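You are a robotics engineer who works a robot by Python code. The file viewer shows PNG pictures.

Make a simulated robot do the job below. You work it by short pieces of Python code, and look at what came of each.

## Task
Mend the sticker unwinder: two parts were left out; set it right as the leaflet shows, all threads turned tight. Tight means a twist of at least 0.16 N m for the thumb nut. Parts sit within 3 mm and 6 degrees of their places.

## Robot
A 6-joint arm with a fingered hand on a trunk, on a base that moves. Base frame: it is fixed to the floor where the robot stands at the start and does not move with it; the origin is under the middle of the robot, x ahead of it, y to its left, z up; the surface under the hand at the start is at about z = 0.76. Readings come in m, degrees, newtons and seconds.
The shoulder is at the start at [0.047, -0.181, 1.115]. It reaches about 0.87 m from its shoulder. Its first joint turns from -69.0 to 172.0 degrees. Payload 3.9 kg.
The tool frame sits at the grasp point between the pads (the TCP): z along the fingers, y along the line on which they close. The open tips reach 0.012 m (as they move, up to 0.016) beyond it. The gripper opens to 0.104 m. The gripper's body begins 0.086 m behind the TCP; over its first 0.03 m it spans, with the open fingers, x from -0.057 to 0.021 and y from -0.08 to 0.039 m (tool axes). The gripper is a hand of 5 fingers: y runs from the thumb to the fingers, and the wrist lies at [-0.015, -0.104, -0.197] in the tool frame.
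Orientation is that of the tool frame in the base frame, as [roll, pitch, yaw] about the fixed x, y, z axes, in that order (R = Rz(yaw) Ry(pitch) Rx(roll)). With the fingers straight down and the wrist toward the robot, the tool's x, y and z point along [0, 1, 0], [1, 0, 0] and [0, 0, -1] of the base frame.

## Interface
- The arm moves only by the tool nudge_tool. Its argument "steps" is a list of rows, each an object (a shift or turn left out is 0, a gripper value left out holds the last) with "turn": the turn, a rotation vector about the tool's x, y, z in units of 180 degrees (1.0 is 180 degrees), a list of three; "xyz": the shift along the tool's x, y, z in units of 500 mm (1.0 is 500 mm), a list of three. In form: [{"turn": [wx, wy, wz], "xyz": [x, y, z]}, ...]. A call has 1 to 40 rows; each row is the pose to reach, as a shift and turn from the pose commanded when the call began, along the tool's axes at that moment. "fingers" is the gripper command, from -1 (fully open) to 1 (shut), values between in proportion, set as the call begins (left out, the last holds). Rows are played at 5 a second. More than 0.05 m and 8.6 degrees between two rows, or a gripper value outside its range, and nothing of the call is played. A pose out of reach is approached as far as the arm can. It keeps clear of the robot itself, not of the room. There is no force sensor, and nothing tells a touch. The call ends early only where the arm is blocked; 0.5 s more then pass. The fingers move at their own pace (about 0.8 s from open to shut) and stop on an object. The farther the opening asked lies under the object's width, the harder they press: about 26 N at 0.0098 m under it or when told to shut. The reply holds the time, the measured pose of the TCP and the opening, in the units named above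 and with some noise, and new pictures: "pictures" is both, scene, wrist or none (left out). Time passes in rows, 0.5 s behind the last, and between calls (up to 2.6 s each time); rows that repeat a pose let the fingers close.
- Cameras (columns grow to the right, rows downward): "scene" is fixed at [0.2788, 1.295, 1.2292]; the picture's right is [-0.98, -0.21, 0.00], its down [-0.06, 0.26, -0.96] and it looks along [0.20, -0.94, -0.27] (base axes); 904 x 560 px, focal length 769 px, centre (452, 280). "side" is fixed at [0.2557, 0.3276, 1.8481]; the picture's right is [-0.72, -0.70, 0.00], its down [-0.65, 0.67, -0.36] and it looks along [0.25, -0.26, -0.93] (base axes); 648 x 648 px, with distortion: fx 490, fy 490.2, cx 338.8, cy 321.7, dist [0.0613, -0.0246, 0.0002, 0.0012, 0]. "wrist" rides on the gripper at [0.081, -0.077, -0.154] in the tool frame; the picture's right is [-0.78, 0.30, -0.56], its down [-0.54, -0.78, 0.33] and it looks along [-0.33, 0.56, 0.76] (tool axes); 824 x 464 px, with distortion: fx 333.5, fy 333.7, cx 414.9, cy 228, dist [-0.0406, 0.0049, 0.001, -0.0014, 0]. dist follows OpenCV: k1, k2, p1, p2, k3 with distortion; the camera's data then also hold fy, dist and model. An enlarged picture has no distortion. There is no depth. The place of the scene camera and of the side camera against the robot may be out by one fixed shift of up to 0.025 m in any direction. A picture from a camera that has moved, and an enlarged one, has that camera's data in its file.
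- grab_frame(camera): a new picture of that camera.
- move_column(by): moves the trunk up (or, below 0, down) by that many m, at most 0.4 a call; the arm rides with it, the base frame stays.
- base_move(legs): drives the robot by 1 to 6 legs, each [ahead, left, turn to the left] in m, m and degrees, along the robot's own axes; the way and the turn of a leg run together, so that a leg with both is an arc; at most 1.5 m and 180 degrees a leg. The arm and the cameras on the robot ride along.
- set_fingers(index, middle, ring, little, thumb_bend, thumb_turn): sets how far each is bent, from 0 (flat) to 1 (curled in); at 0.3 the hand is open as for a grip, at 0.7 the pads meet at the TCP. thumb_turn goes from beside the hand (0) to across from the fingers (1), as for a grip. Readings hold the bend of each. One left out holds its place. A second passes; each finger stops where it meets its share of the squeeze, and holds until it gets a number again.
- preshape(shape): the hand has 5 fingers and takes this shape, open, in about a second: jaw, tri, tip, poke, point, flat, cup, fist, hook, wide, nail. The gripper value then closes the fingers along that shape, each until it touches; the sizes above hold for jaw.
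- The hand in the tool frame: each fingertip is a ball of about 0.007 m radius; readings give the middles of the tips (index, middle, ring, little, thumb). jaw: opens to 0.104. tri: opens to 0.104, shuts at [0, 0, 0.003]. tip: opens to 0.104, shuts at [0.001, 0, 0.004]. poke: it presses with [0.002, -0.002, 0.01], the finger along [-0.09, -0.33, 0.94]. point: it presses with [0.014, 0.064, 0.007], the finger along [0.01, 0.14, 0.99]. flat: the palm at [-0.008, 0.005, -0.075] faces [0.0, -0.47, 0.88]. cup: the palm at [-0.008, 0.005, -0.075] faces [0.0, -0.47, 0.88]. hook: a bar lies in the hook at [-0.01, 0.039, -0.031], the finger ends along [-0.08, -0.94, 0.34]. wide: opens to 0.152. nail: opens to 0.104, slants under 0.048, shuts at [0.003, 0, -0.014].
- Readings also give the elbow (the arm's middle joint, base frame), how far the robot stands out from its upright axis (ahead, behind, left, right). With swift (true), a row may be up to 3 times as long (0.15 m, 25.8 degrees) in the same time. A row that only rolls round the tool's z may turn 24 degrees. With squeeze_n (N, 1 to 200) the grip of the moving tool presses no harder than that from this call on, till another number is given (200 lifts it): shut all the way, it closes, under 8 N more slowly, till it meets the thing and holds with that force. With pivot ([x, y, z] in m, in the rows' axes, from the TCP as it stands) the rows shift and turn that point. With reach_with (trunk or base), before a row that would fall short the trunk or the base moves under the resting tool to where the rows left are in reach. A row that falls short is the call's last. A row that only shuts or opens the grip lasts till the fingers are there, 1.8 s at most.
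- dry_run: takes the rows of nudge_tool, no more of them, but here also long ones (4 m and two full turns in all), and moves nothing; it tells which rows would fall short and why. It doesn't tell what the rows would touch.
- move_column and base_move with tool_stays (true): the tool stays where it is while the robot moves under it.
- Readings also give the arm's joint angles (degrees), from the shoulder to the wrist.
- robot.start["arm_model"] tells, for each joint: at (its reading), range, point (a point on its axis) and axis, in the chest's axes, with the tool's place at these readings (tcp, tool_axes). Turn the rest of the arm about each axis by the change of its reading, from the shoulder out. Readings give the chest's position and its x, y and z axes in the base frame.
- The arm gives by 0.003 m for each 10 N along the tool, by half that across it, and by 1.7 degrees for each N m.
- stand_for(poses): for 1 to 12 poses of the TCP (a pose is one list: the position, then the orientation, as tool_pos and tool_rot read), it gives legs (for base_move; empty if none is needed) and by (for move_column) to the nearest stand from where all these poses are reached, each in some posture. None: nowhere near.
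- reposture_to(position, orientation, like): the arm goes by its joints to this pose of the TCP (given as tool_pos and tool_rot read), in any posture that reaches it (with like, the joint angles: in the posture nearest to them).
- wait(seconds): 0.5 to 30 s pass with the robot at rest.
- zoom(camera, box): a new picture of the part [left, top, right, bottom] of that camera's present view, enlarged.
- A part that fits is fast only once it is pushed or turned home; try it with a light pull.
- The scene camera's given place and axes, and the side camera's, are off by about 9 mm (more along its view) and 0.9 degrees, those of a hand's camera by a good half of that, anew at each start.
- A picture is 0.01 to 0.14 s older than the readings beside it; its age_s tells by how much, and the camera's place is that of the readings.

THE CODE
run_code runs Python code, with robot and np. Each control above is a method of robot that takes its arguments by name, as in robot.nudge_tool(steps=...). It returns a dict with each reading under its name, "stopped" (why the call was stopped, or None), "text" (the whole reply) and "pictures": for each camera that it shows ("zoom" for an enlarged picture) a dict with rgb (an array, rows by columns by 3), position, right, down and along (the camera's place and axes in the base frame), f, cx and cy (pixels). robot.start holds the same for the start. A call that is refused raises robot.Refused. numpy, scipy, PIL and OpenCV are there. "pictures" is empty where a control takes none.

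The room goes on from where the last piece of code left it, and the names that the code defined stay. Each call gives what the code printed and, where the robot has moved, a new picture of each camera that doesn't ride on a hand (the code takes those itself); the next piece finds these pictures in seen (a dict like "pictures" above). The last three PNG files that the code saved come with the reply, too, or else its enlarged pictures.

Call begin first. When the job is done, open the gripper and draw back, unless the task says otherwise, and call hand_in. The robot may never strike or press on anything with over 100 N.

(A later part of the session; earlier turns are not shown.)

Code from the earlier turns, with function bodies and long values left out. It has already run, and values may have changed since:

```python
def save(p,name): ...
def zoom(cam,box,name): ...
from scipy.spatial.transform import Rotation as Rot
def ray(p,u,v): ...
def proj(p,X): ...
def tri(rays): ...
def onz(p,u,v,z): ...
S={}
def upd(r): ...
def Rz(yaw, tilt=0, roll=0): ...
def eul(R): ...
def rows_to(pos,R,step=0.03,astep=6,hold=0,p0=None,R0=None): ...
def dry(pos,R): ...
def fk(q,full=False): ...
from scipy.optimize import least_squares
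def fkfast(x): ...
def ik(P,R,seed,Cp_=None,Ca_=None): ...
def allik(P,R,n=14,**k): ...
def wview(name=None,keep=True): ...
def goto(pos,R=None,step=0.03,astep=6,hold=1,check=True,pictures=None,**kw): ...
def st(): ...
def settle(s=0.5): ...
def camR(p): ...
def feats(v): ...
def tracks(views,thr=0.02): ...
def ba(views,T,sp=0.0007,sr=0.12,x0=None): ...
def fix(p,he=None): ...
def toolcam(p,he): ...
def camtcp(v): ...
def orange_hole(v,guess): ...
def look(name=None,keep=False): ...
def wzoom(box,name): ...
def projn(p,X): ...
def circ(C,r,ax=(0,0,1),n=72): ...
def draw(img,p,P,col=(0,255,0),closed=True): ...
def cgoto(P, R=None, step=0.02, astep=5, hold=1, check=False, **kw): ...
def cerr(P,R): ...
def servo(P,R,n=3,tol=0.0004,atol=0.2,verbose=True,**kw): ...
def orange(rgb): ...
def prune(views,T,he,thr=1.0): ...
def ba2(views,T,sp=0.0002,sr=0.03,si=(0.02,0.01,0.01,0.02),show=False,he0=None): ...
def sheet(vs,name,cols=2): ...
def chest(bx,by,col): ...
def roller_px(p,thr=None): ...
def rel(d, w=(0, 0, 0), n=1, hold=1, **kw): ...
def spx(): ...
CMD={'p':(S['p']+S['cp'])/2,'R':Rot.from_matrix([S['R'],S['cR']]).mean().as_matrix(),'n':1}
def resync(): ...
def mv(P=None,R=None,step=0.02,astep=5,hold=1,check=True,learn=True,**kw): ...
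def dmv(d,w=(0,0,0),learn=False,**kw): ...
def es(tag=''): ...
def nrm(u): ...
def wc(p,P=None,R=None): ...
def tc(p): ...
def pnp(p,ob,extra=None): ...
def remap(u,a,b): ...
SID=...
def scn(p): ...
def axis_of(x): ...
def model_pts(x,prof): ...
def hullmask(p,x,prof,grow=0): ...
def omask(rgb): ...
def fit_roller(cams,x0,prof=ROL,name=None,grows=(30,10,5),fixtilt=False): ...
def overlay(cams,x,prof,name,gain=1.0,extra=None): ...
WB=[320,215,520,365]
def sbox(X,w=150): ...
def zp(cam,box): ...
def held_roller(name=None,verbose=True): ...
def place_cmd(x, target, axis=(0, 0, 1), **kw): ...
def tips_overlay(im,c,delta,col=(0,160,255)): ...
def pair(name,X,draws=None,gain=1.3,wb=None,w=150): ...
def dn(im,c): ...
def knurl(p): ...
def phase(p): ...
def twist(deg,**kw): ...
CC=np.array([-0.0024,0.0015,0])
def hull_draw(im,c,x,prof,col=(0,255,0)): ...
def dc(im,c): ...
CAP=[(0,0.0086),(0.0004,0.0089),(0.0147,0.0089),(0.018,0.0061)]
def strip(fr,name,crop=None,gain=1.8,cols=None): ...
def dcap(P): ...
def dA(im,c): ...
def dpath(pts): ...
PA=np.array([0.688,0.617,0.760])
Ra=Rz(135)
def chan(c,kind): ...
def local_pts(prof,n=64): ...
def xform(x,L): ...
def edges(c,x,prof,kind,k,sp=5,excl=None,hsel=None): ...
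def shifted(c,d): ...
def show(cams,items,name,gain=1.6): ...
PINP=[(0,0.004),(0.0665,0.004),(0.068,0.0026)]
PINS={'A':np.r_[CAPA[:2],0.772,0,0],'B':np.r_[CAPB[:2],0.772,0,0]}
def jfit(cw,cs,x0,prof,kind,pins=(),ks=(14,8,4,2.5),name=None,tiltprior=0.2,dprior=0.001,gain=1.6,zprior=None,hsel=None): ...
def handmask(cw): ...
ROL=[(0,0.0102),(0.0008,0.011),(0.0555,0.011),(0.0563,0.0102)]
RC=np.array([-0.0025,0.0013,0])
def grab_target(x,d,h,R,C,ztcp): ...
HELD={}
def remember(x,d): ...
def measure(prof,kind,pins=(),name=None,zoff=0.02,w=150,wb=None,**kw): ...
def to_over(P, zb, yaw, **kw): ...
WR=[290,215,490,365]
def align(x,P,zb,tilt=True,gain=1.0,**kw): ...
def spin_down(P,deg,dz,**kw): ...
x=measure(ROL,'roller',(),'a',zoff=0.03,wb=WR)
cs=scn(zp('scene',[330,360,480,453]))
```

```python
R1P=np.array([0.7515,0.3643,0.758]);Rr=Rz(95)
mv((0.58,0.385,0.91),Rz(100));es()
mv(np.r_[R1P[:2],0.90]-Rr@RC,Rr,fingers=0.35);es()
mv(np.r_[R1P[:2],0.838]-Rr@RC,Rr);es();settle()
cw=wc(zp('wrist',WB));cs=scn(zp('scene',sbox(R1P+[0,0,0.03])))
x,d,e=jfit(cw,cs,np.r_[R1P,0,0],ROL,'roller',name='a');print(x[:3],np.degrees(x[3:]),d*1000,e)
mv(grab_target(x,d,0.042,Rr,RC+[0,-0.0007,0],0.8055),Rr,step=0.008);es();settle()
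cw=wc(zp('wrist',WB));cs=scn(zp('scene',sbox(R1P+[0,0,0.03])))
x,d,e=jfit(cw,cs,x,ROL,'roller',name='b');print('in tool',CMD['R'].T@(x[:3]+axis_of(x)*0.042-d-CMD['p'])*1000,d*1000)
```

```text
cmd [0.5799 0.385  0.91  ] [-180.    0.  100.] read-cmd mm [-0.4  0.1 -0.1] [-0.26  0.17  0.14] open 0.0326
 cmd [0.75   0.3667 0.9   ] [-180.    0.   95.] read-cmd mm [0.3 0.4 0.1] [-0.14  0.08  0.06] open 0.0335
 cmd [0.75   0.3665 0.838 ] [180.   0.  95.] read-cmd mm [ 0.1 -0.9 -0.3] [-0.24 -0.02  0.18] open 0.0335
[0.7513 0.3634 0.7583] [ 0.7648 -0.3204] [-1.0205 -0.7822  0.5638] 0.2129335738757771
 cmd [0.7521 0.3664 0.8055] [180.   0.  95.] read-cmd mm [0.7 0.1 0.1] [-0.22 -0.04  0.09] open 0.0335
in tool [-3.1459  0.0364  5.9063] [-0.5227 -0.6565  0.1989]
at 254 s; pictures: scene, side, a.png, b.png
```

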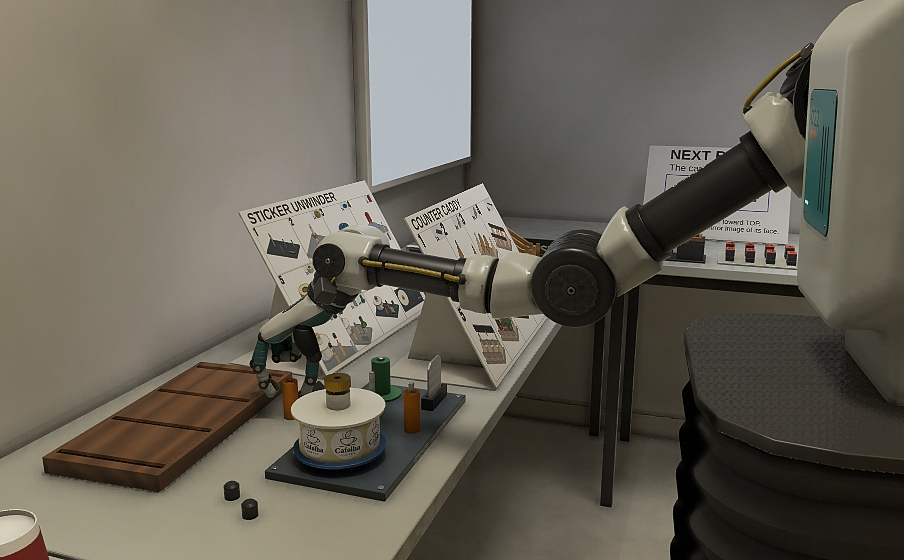

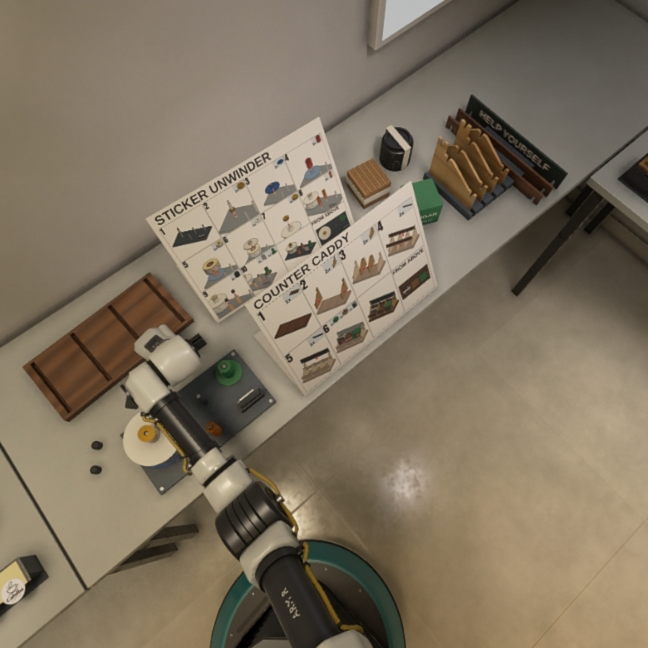

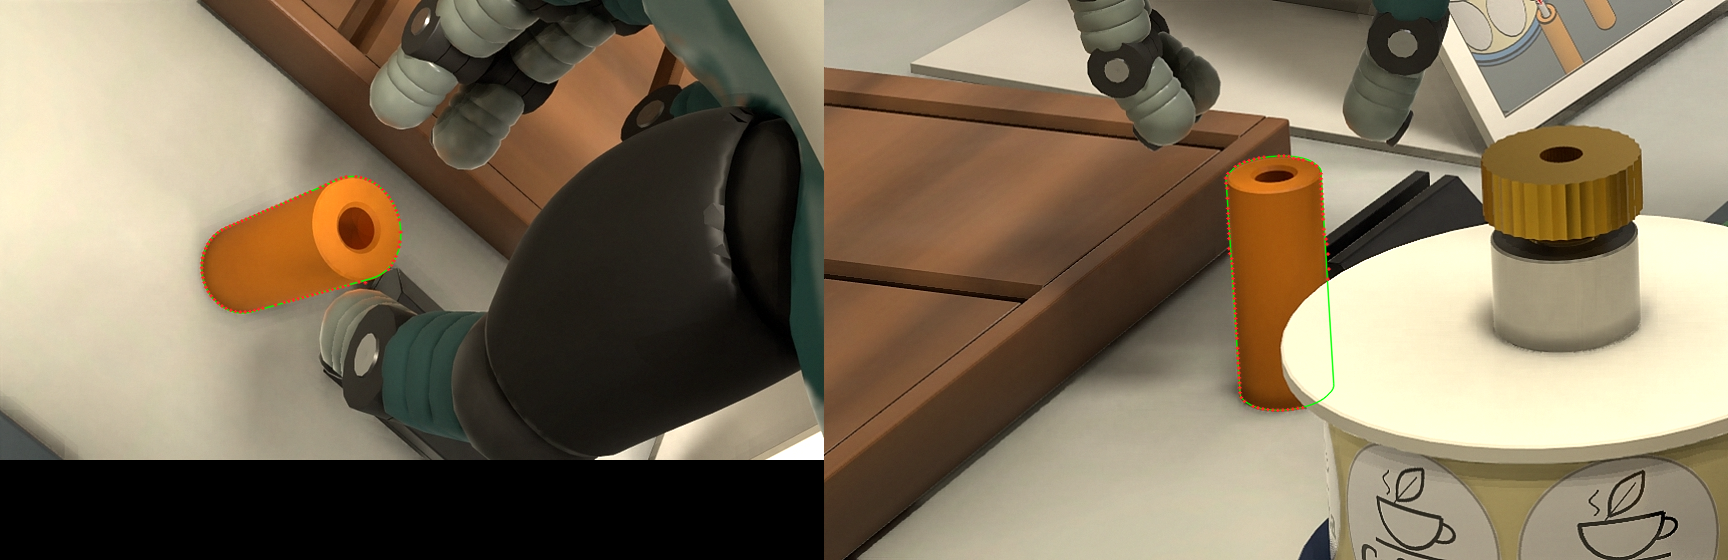

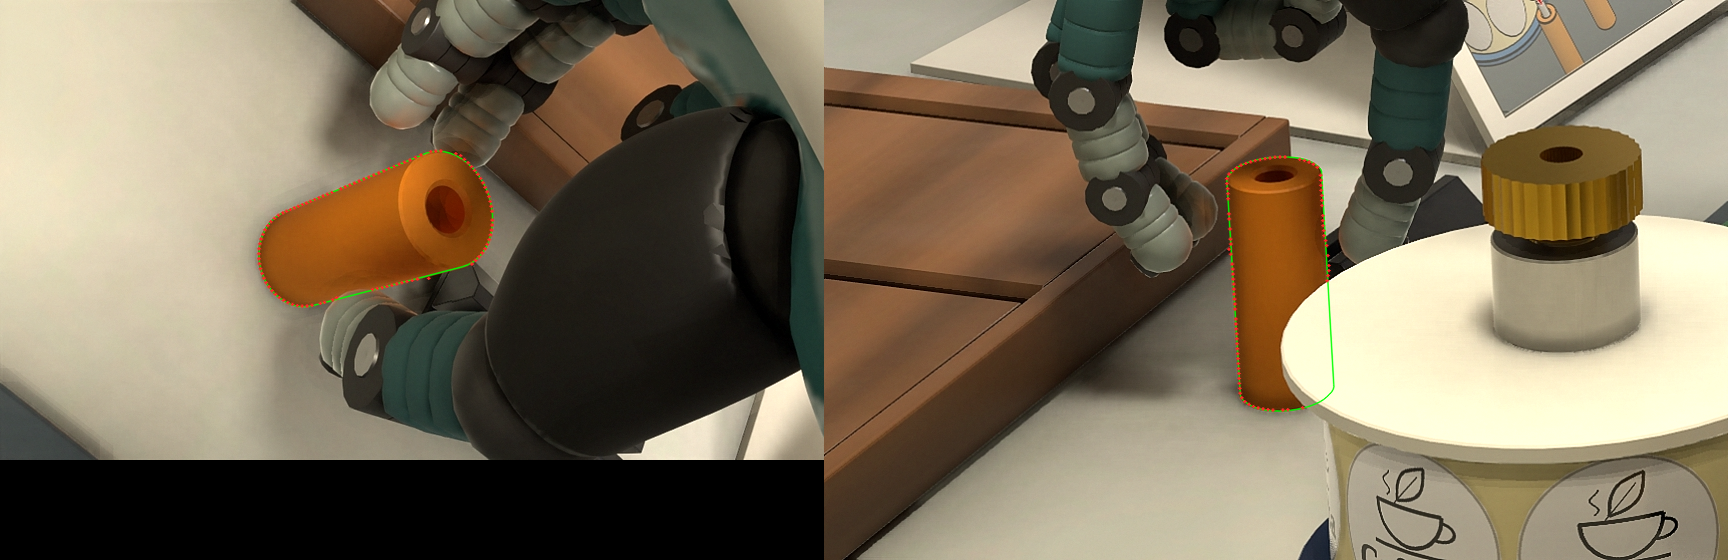

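```python
mv(hold=9,fingers=1,squeeze_n=7);settle();es()
remember(x,d);x=measure(ROL,'roller')
mv(CMD['p']+[0,0,0.02],step=0.006)
mv(CMD['p']+[0,0,0.07],step=0.015);settle();x=measure(ROL,'roller',(),'b')
assert x[2]>0.835 and np.degrees(np.hypot(*x[3:]))<10
mv(np.r_[CMD['p'][:2],0.93]);
to_over(PINS['A'],0.882,120,step=0.015);es()
to_over(PINS['A'],0.862,120,step=0.012);es();settle()
x=measure(ROL,'roller',('A',),'a',zoff=0.005,wb=WR)
```

```text
cmd [0.7521 0.3664 0.8055] [180.   0.  95.] read-cmd mm [0.4 0.1 0.1] [-0.18 -0.03  0.06] open 0.0138
bottom [0.7524 0.3619 0.7581] tilt [0.6 0.9] | d [-0.7 -0.5  0. ] | in hand [-4.   0.5 47.4] [0.8 0.7] res 0.19
bottom [0.7534 0.3611 0.8476] tilt [0.7 1.5] | d [ 0.1 -0.5 -0.1] | in hand [-4.7  0.7 47.9] [1.4 0.8] res 0.41
 cmd [0.6251 0.3675 0.9299] [179.1  -1.4 120. ] read-cmd mm [ 0.4  0.1 -0.3] [-0.01 -0.06  0.01] open 0.0134
 cmd [0.6251 0.3674 0.9099] [179.2  -1.4 120. ] read-cmd mm [ 0.4 -0.2 -0.1] [0.1  0.14 0.  ] open 0.0134
bottom [0.6248 0.367  0.864 ] tilt [ 2.6 -1.4] | d [-0.5  0.7  1.1] | in hand [-2.2 -1.1 47. ] [-1.1  2.4] res 0.39 || off pin mm [-3.2   1.96] gap 24.0
at 265 s; pictures: scene, side, b.png, a.png
```

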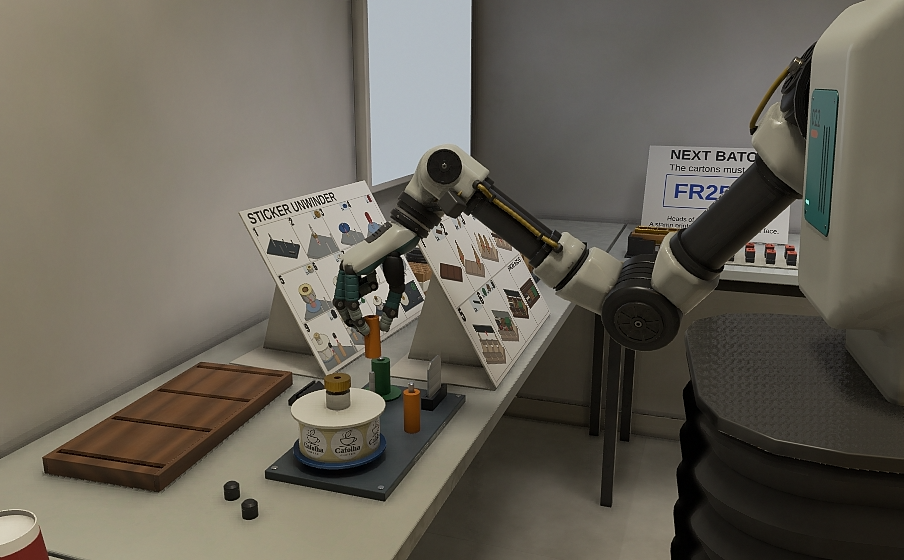

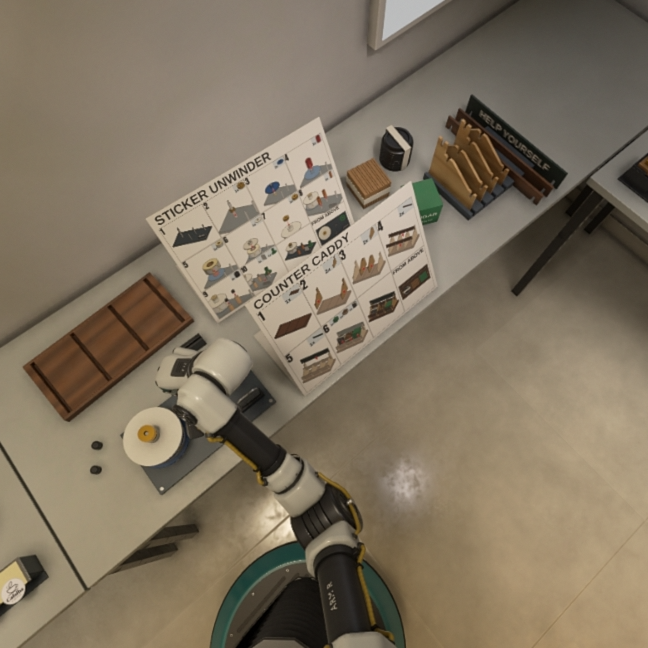

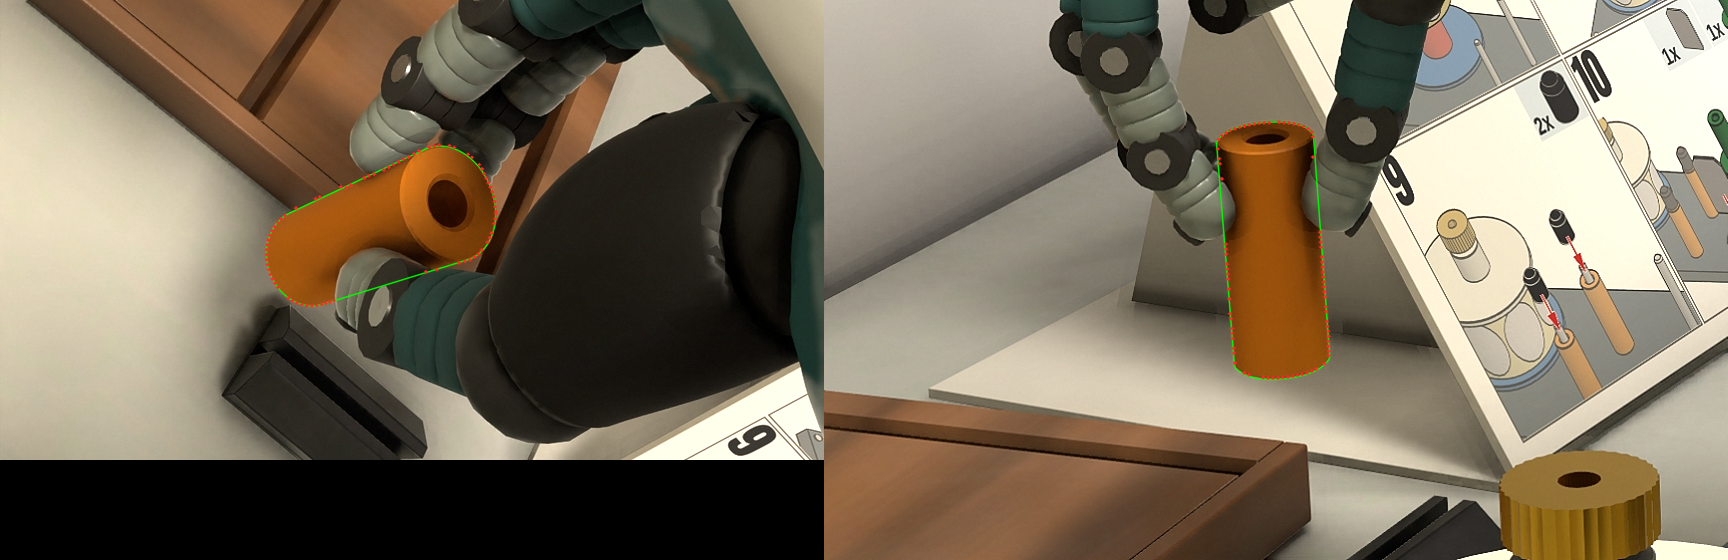

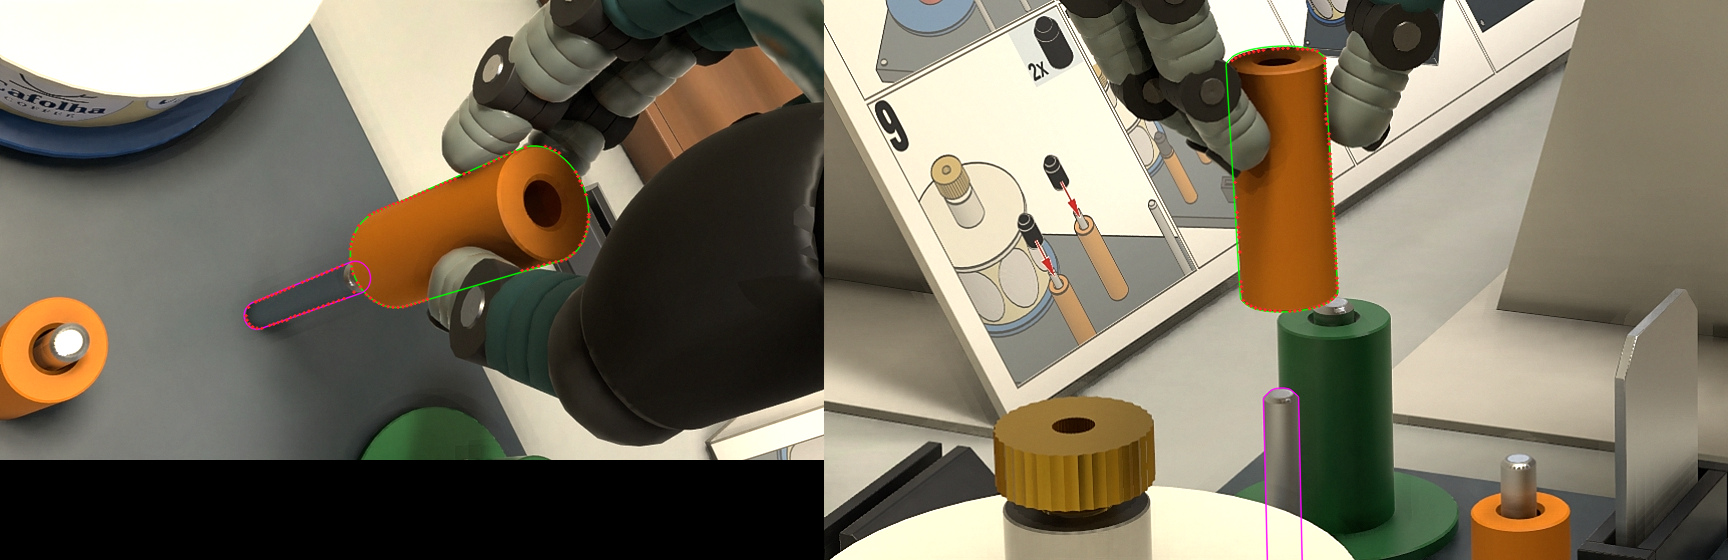

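```python
align(x,PINS['A'],0.853,step=0.005);settle()
x=measure(ROL,'roller',('A',),None,zoff=0.005,wb=WR)
align(x,PINS['A'],0.846,step=0.004,gain=0.8);settle()
x=measure(ROL,'roller',('A',),None,zoff=0.005,wb=WR)
align(x,PINS['A'],0.842,step=0.003,gain=0.7,tilt=False);settle()
x=measure(ROL,'roller',('A',),'a',zoff=0.005,wb=WR)
```

```text
bottom [0.6276 0.3652 0.8523] tilt [ 0.3 -0.1] | d [-1.1  0.9  0.6] | in hand [-2.3 -1.  47.3] [-1.3  2.7] res 0.39 || off pin mm [-0.4   0.11] gap 12.3
bottom [0.6291 0.3641 0.8466] tilt [-2.4  1.9] | d [-1.5  1.4  0.8] | in hand [-4.4 -0.3 46.9] [1.7 1.2] res 0.44 || off pin mm [ 1.11 -0.93] gap 6.6
bottom [0.6281 0.3648 0.8422] tilt [-2.3  2. ] | d [-1.5  1.4  0.8] | in hand [-4.3 -0.4 46.7] [1.8 1.3] res 0.42 || off pin mm [ 0.2  -0.23] gap 2.2
at 269 s; pictures: scene, side, a.png
```

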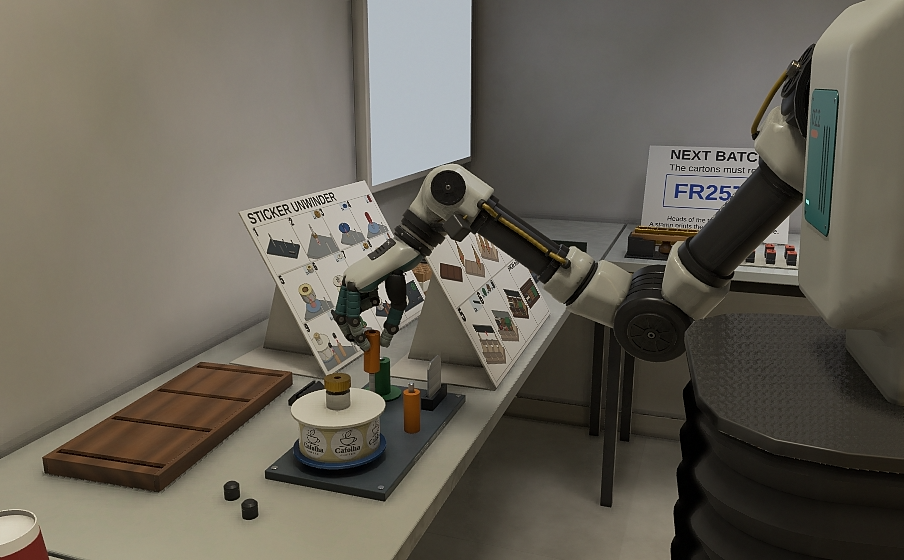

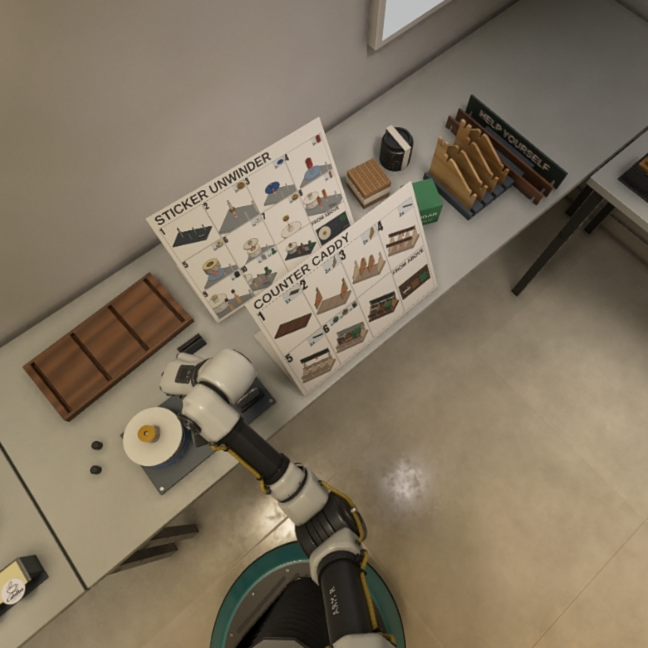

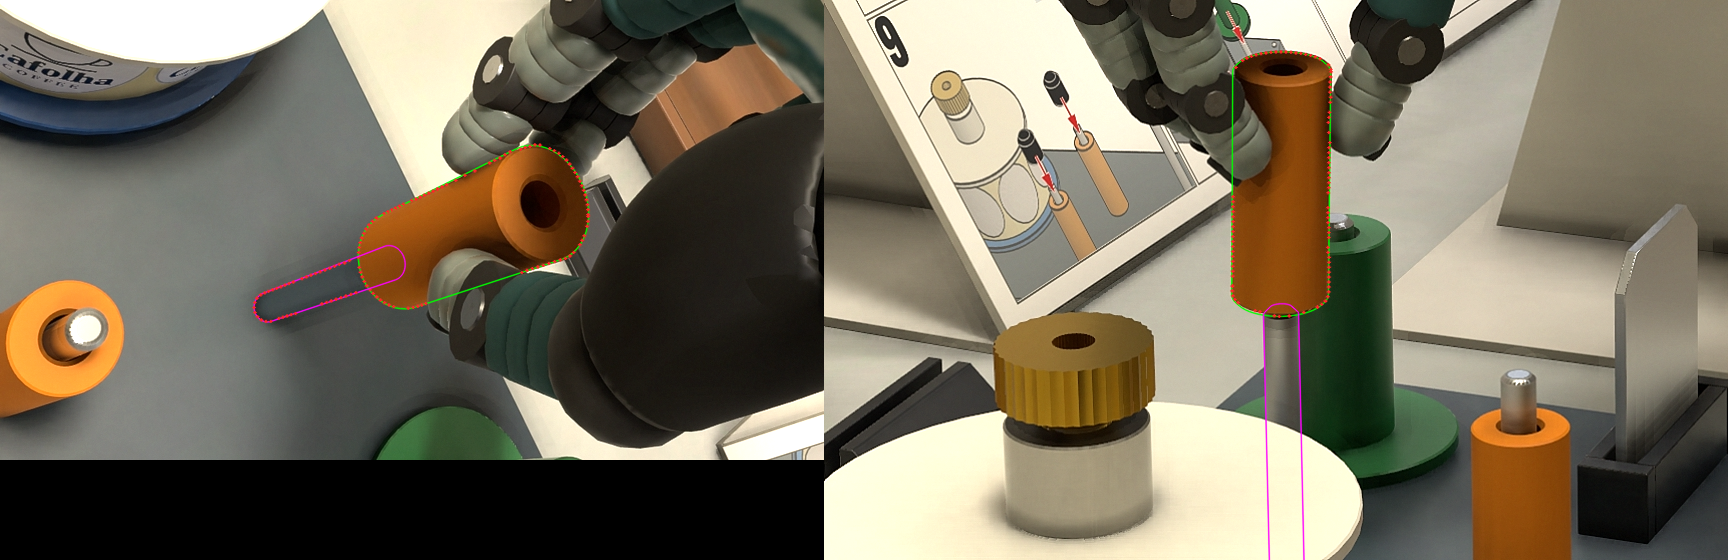

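```python
dmv([0,0,-0.005],step=0.002);es()
x=measure(ROL,'roller',('A',),None,zoff=0.01,wb=WR)
def centre_grip(x,P,dz,h=0.042,gain=0.7,**kw):
    g=x[:3]+axis_of(x)*h;e=(P[:2]-g[:2])*gain
    return dmv([e[0],e[1],dz],**kw)
if x[2]<0.839:
    centre_grip(x,PINS['A'],-0.004,step=0.002);es()
    x=measure(ROL,'roller',('A',),'a',zoff=0.01,wb=WR)
```

```text
cmd [0.6257 0.3671 0.8831] [177.6   1.1 120. ] read-cmd mm [ 0.2 -0.   0.8] [ 0.03  0.15 -0.01] open 0.0147
bottom [0.628  0.3643 0.8376] tilt [-2.4  2. ] | d [-1.4  0.8  0.8] | in hand [-4.1 -0.5 46.3] [1.8 1.4] res 0.38 || off pin mm [-0.04 -0.65] gap -2.4
 cmd [0.6269 0.3666 0.8791] [177.6   1.1 120. ] read-cmd mm [-0.5  0.2 -0.3] [ 0.01  0.16 -0.03] open 0.0144
bottom [0.6283 0.3651 0.8327] tilt [-0.   0.6] | d [-1.1  1.2  0.6] | in hand [-2.7 -1.1 47. ] [-0.6  2.7] res 0.39 || off pin mm [0.35 0.1 ] gap -7.3
at 271 s; pictures: scene, side, a.png
```

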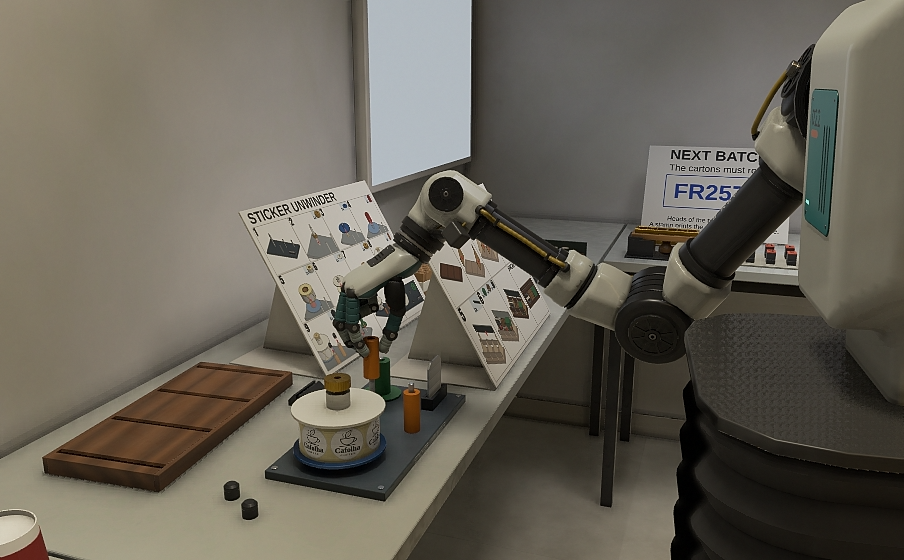

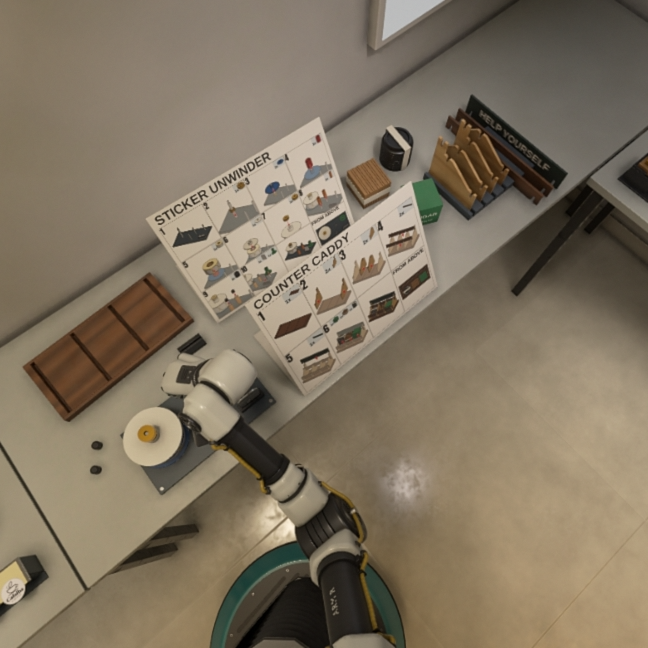

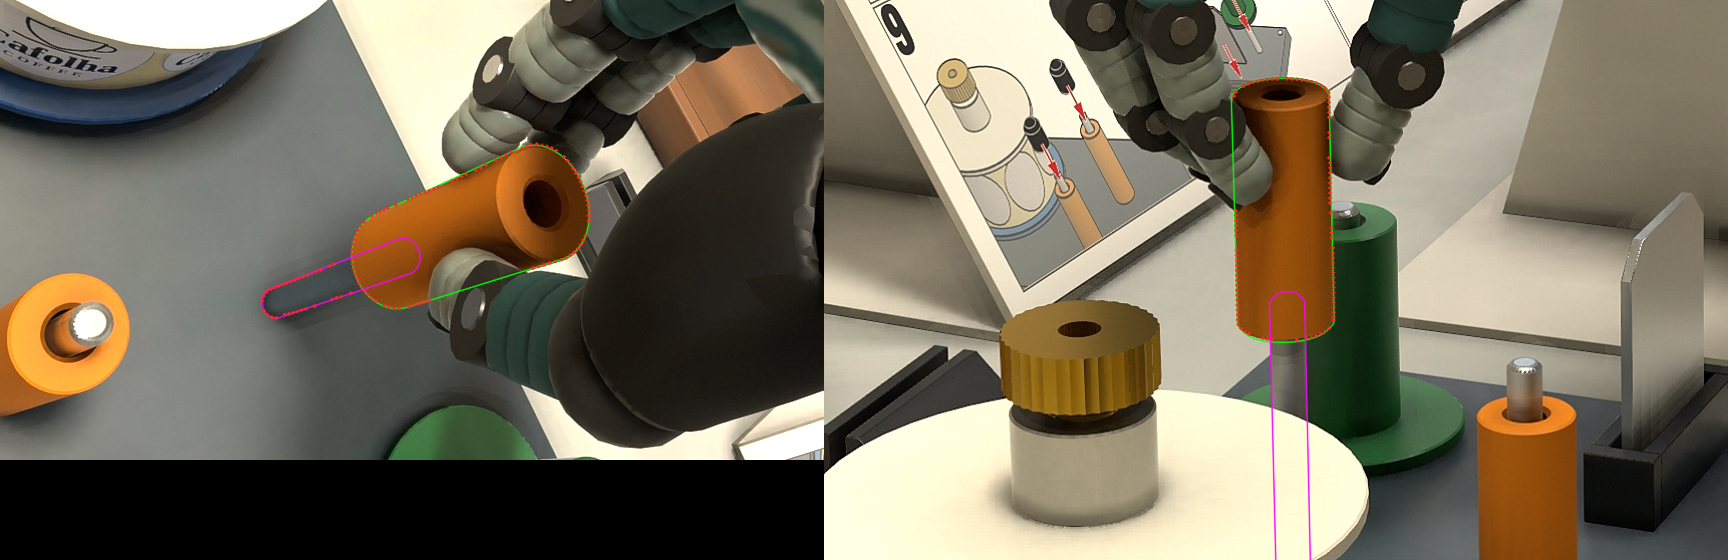

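```python
for i in range(4):
    dmv([0,0,-0.0135],step=0.004);es()
    x=measure(ROL,'roller',(),'a',zoff=0.035,wb=WR)
    if HELD['b'][2]<0.043 or abs(S['ep'][2])>0.003: print('check');break
```

```text
cmd [0.6269 0.3666 0.8656] [177.6   1.1 120. ] read-cmd mm [-0.2  0.5 -0.4] [ 0.04  0.15 -0.04] open 0.0144
bottom [0.6289 0.3631 0.8185] tilt [-0.6  0.8] | d [-0.9 -0.7 -0.1] | in hand [-3.  -0.8 47.1] [-0.1  2.2] res 0.26
 cmd [0.6269 0.3666 0.8521] [177.6   1.1 120. ] read-cmd mm [0.  0.2 0.5] [ 0.02  0.08 -0.  ] open 0.0144
bottom [0.6285 0.3636 0.8054] tilt [-0.7  0.5] | d [-1.1 -0.5  0.2] | in hand [-2.6 -0.9 46.9] [-0.4  2.1] res 0.21
 cmd [0.6269 0.3666 0.8386] [177.6   1.1 120. ] read-cmd mm [-1.   0.3 -0.5] [0.01 0.15 0.01] open 0.0143
bottom [0.6282 0.3637 0.792 ] tilt [-0.5  0.4] | d [-1.1 -0.4 -0.1] | in hand [-2.5 -1.1 46.6] [-0.5  2.2] res 0.30
 cmd [0.6269 0.3666 0.8251] [177.6   1.1 120. ] read-cmd mm [-1.7  0.7 -0.1] [0.03 0.18 0.02] open 0.0136
bottom [0.6277 0.3643 0.7782] tilt [ 0.2 -0.3] | d [-1.2 -0.2 -0.6] | in hand [-2.  -1.2 46.3] [-1.4  2.4] res 0.33
at 276 s; pictures: scene, side, a.png
```

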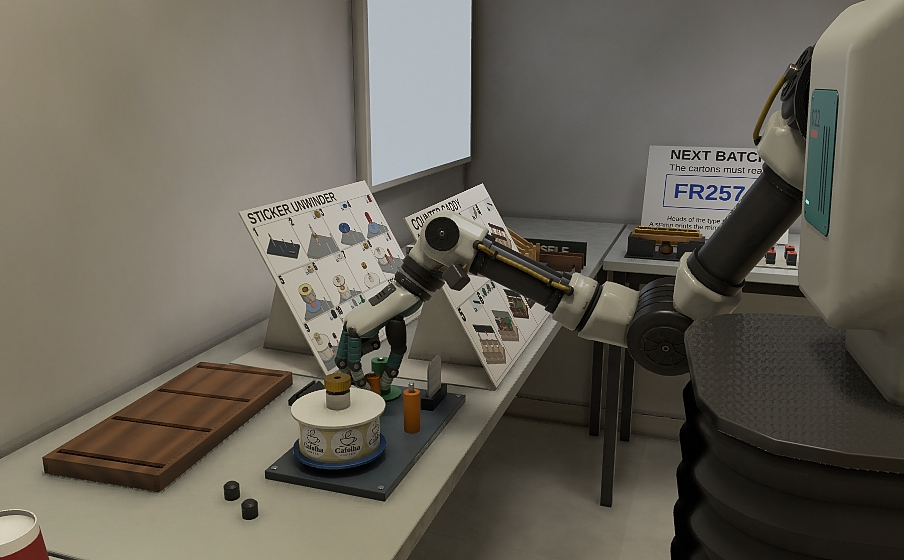

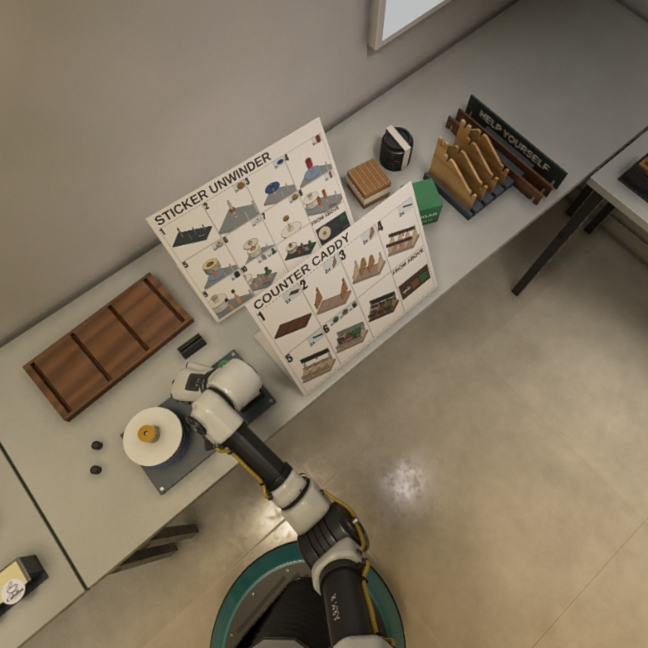

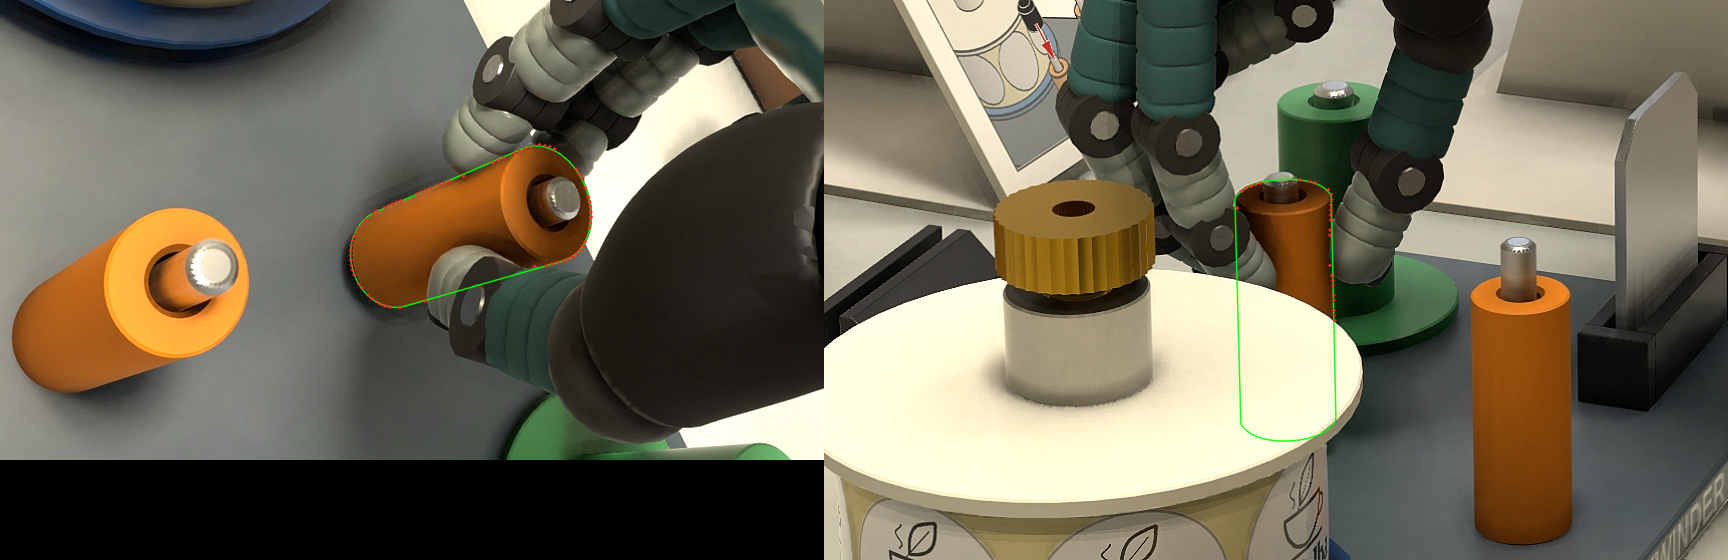

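```python
dmv([0,0,-0.0062],step=0.002);es()
mv(hold=4,fingers=0.38);es()
x=measure(ROL,'roller',(),'a',zoff=0.035,wb=WR)
mv(CMD['p']+[0,0,0.05],step=0.01);es()
mv((0.64,0.40,0.925),Rz(122));es()
cs=scn(zp('scene',[330,360,480,453]));strip([cs],'b')
```

```text
cmd [0.6269 0.3666 0.8189] [177.6   1.1 120. ] read-cmd mm [-0.7  0.5  1.3] [-0.03  0.14  0.03] open 0.0125
 cmd [0.6269 0.3666 0.8189] [177.6   1.1 120. ] read-cmd mm [-1.   0.3  1.3] [-0.06  0.07  0.07] open 0.0304
bottom [0.628  0.364  0.7709] tilt [-0.6  0.5] | d [-1.1 -0.3 -0.3] | in hand [-2.2 -1.2 47.6] [-0.4  2.1] res 0.21
 cmd [0.6268 0.3667 0.869 ] [177.6   1.1 120. ] read-cmd mm [-0.4  0.4  0.6] [-0.06  0.04  0.08] open 0.0303
 cmd [0.6399 0.4    0.9251] [180.   0. 122.] read-cmd mm [-0.7 -0.2  0.8] [-0.1  -0.2  -0.17] open 0.0303
at 282 s; pictures: scene, side, a.png, b.png
```

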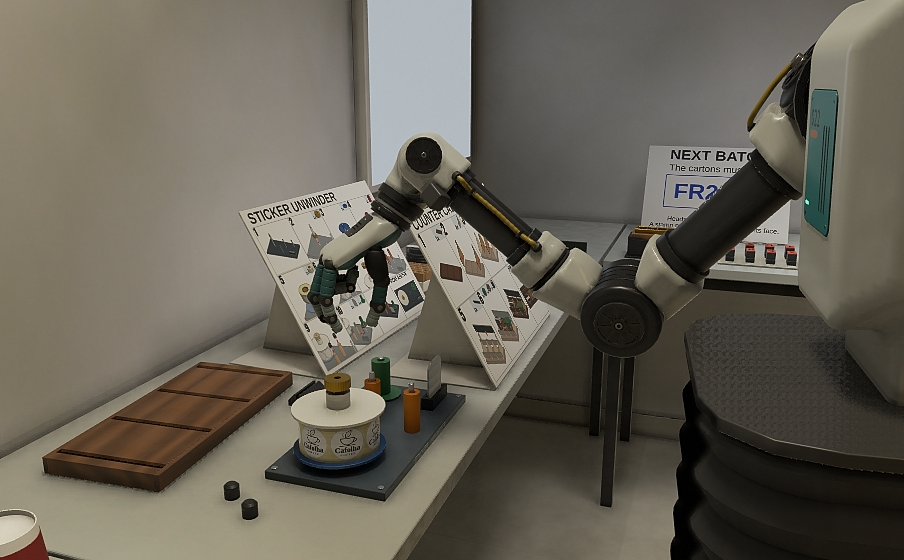

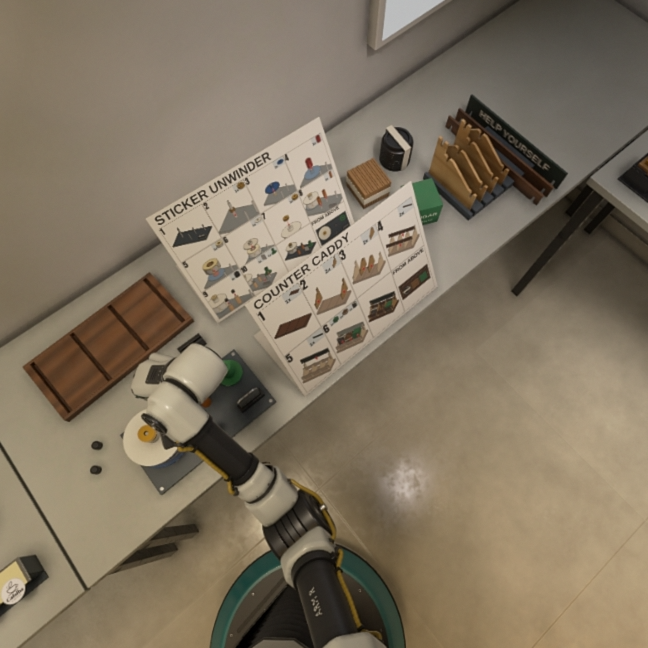

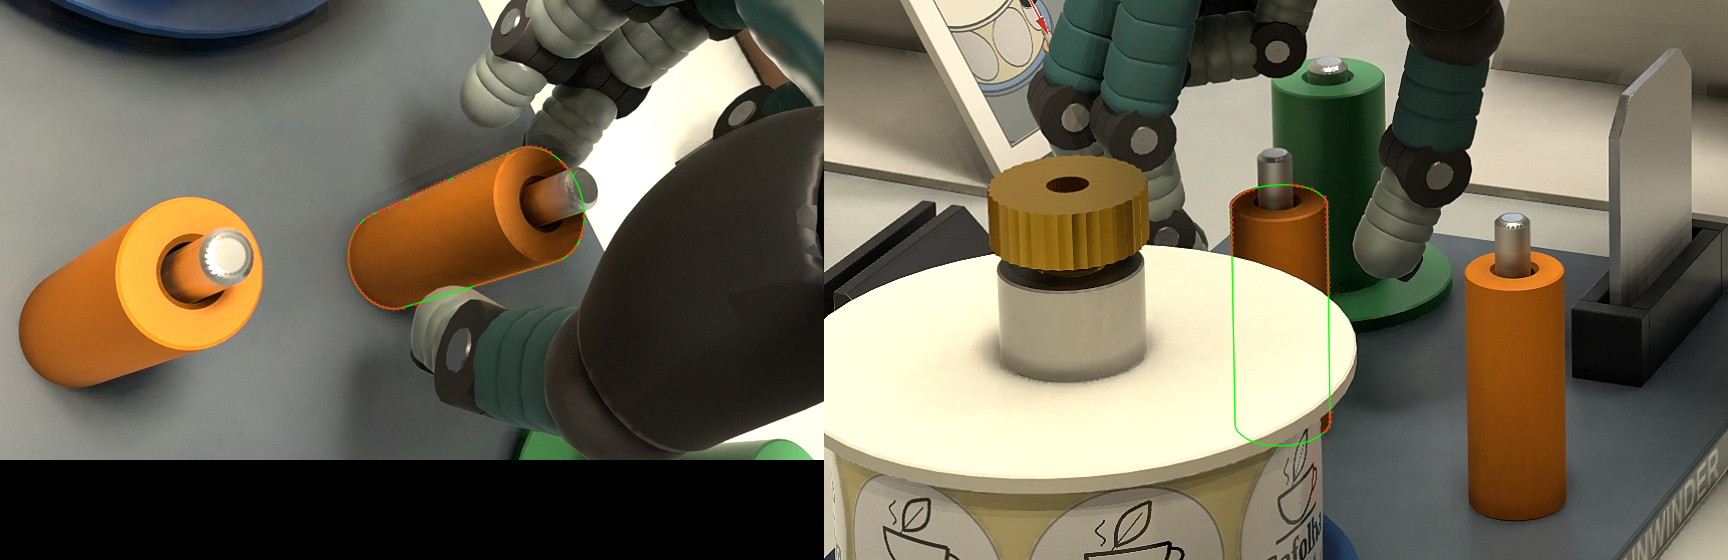

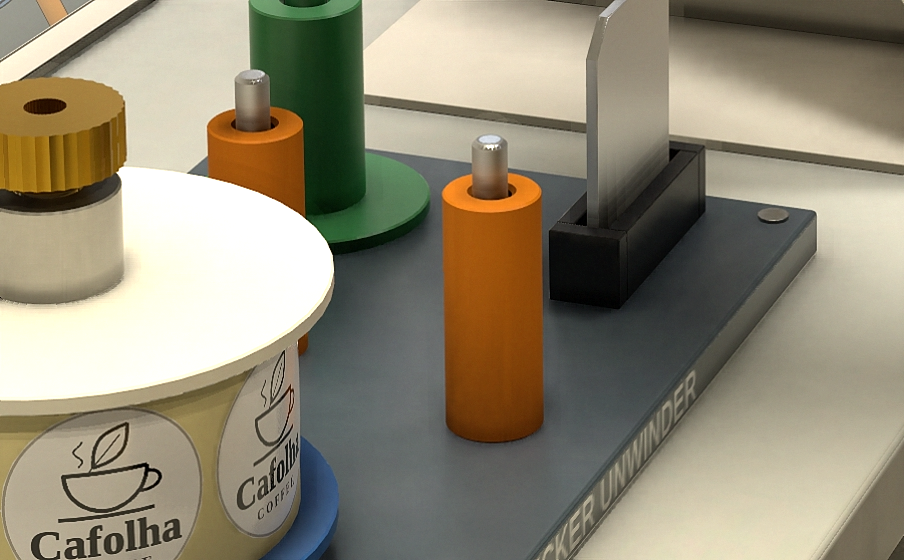

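```python
mv((0.686,0.615,0.92),Rz(135),fingers=0.4);es()
cs=scn(zp('scene',[330,360,480,453]));cd=fix(zp('side',[165,365,255,455]),SID)
ROLS={};items=[]
for nm in 'AB':
    x=np.r_[PINS[nm][:2],0.7715,0,0]
    for k in (6,3,2):
        E=[edges(cs,x,ROL,'roller',k,hsel=(0.035,1) if nm=='A' else None),edges(cd,x,ROL,'roller',k)]
        def f(y):
            xx=np.r_[y,0,0];return np.concatenate([((projn(c,xform(xx,e[0]))-e[1])*e[2]).sum(1) for c,e in zip([cs,cd],E)])
        s_=least_squares(f,x[:3],x_scale=0.001,loss='cauchy',f_scale=0.7);x=np.r_[s_.x,0,0]
    print(nm,x[:3],(x-PINS[nm])[:3]*1000,np.median(abs(s_.fun)));ROLS[nm]=x;items+=[(x,ROL,(0,255,0),E),(PINS[nm],PINP,(255,0,255),None)]
show([cs,cd],items,'a')
mv(np.r_[0.687,0.615,0.80]-Ra@CC,Ra);es();settle()
cw=wc(zp('wrist',WB));cs=scn(zp('scene',sbox(PA+[0,0,0.012],110)))
x,d,e=jfit(cw,cs,np.r_[0.688,0.6145,0.7598,0,0],CAP,'cap',name='b',tiltprior=0.005);print(x[:3],np.degrees(x[3:]),d*1000,e)
```

```text
cmd [0.686  0.6152 0.9202] [180.  -0. 135.] read-cmd mm [0.2 1.4 1. ] [ 0.23 -0.14 -0.07] open 0.0306
A [0.6275 0.3647 0.773 ] [-0.4853 -0.3598  1.1517] 0.2784238968210963
B [0.5641 0.3903 0.7718] [-0.2766  0.0424 -0.2606] 0.3528813149677905
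 cmd [0.6844 0.6156 0.8   ] [180.  -0. 135.] read-cmd mm [ 0.7 -0.1 -0.1] [ 0.26 -0.06 -0.12] open 0.0306
[0.6888 0.6142 0.7595] [ 0.0438 -0.0124] [-0.3801 -0.5469  0.2487] 0.22604074124177687
at 287 s; pictures: scene, side, a.png, b.png
```

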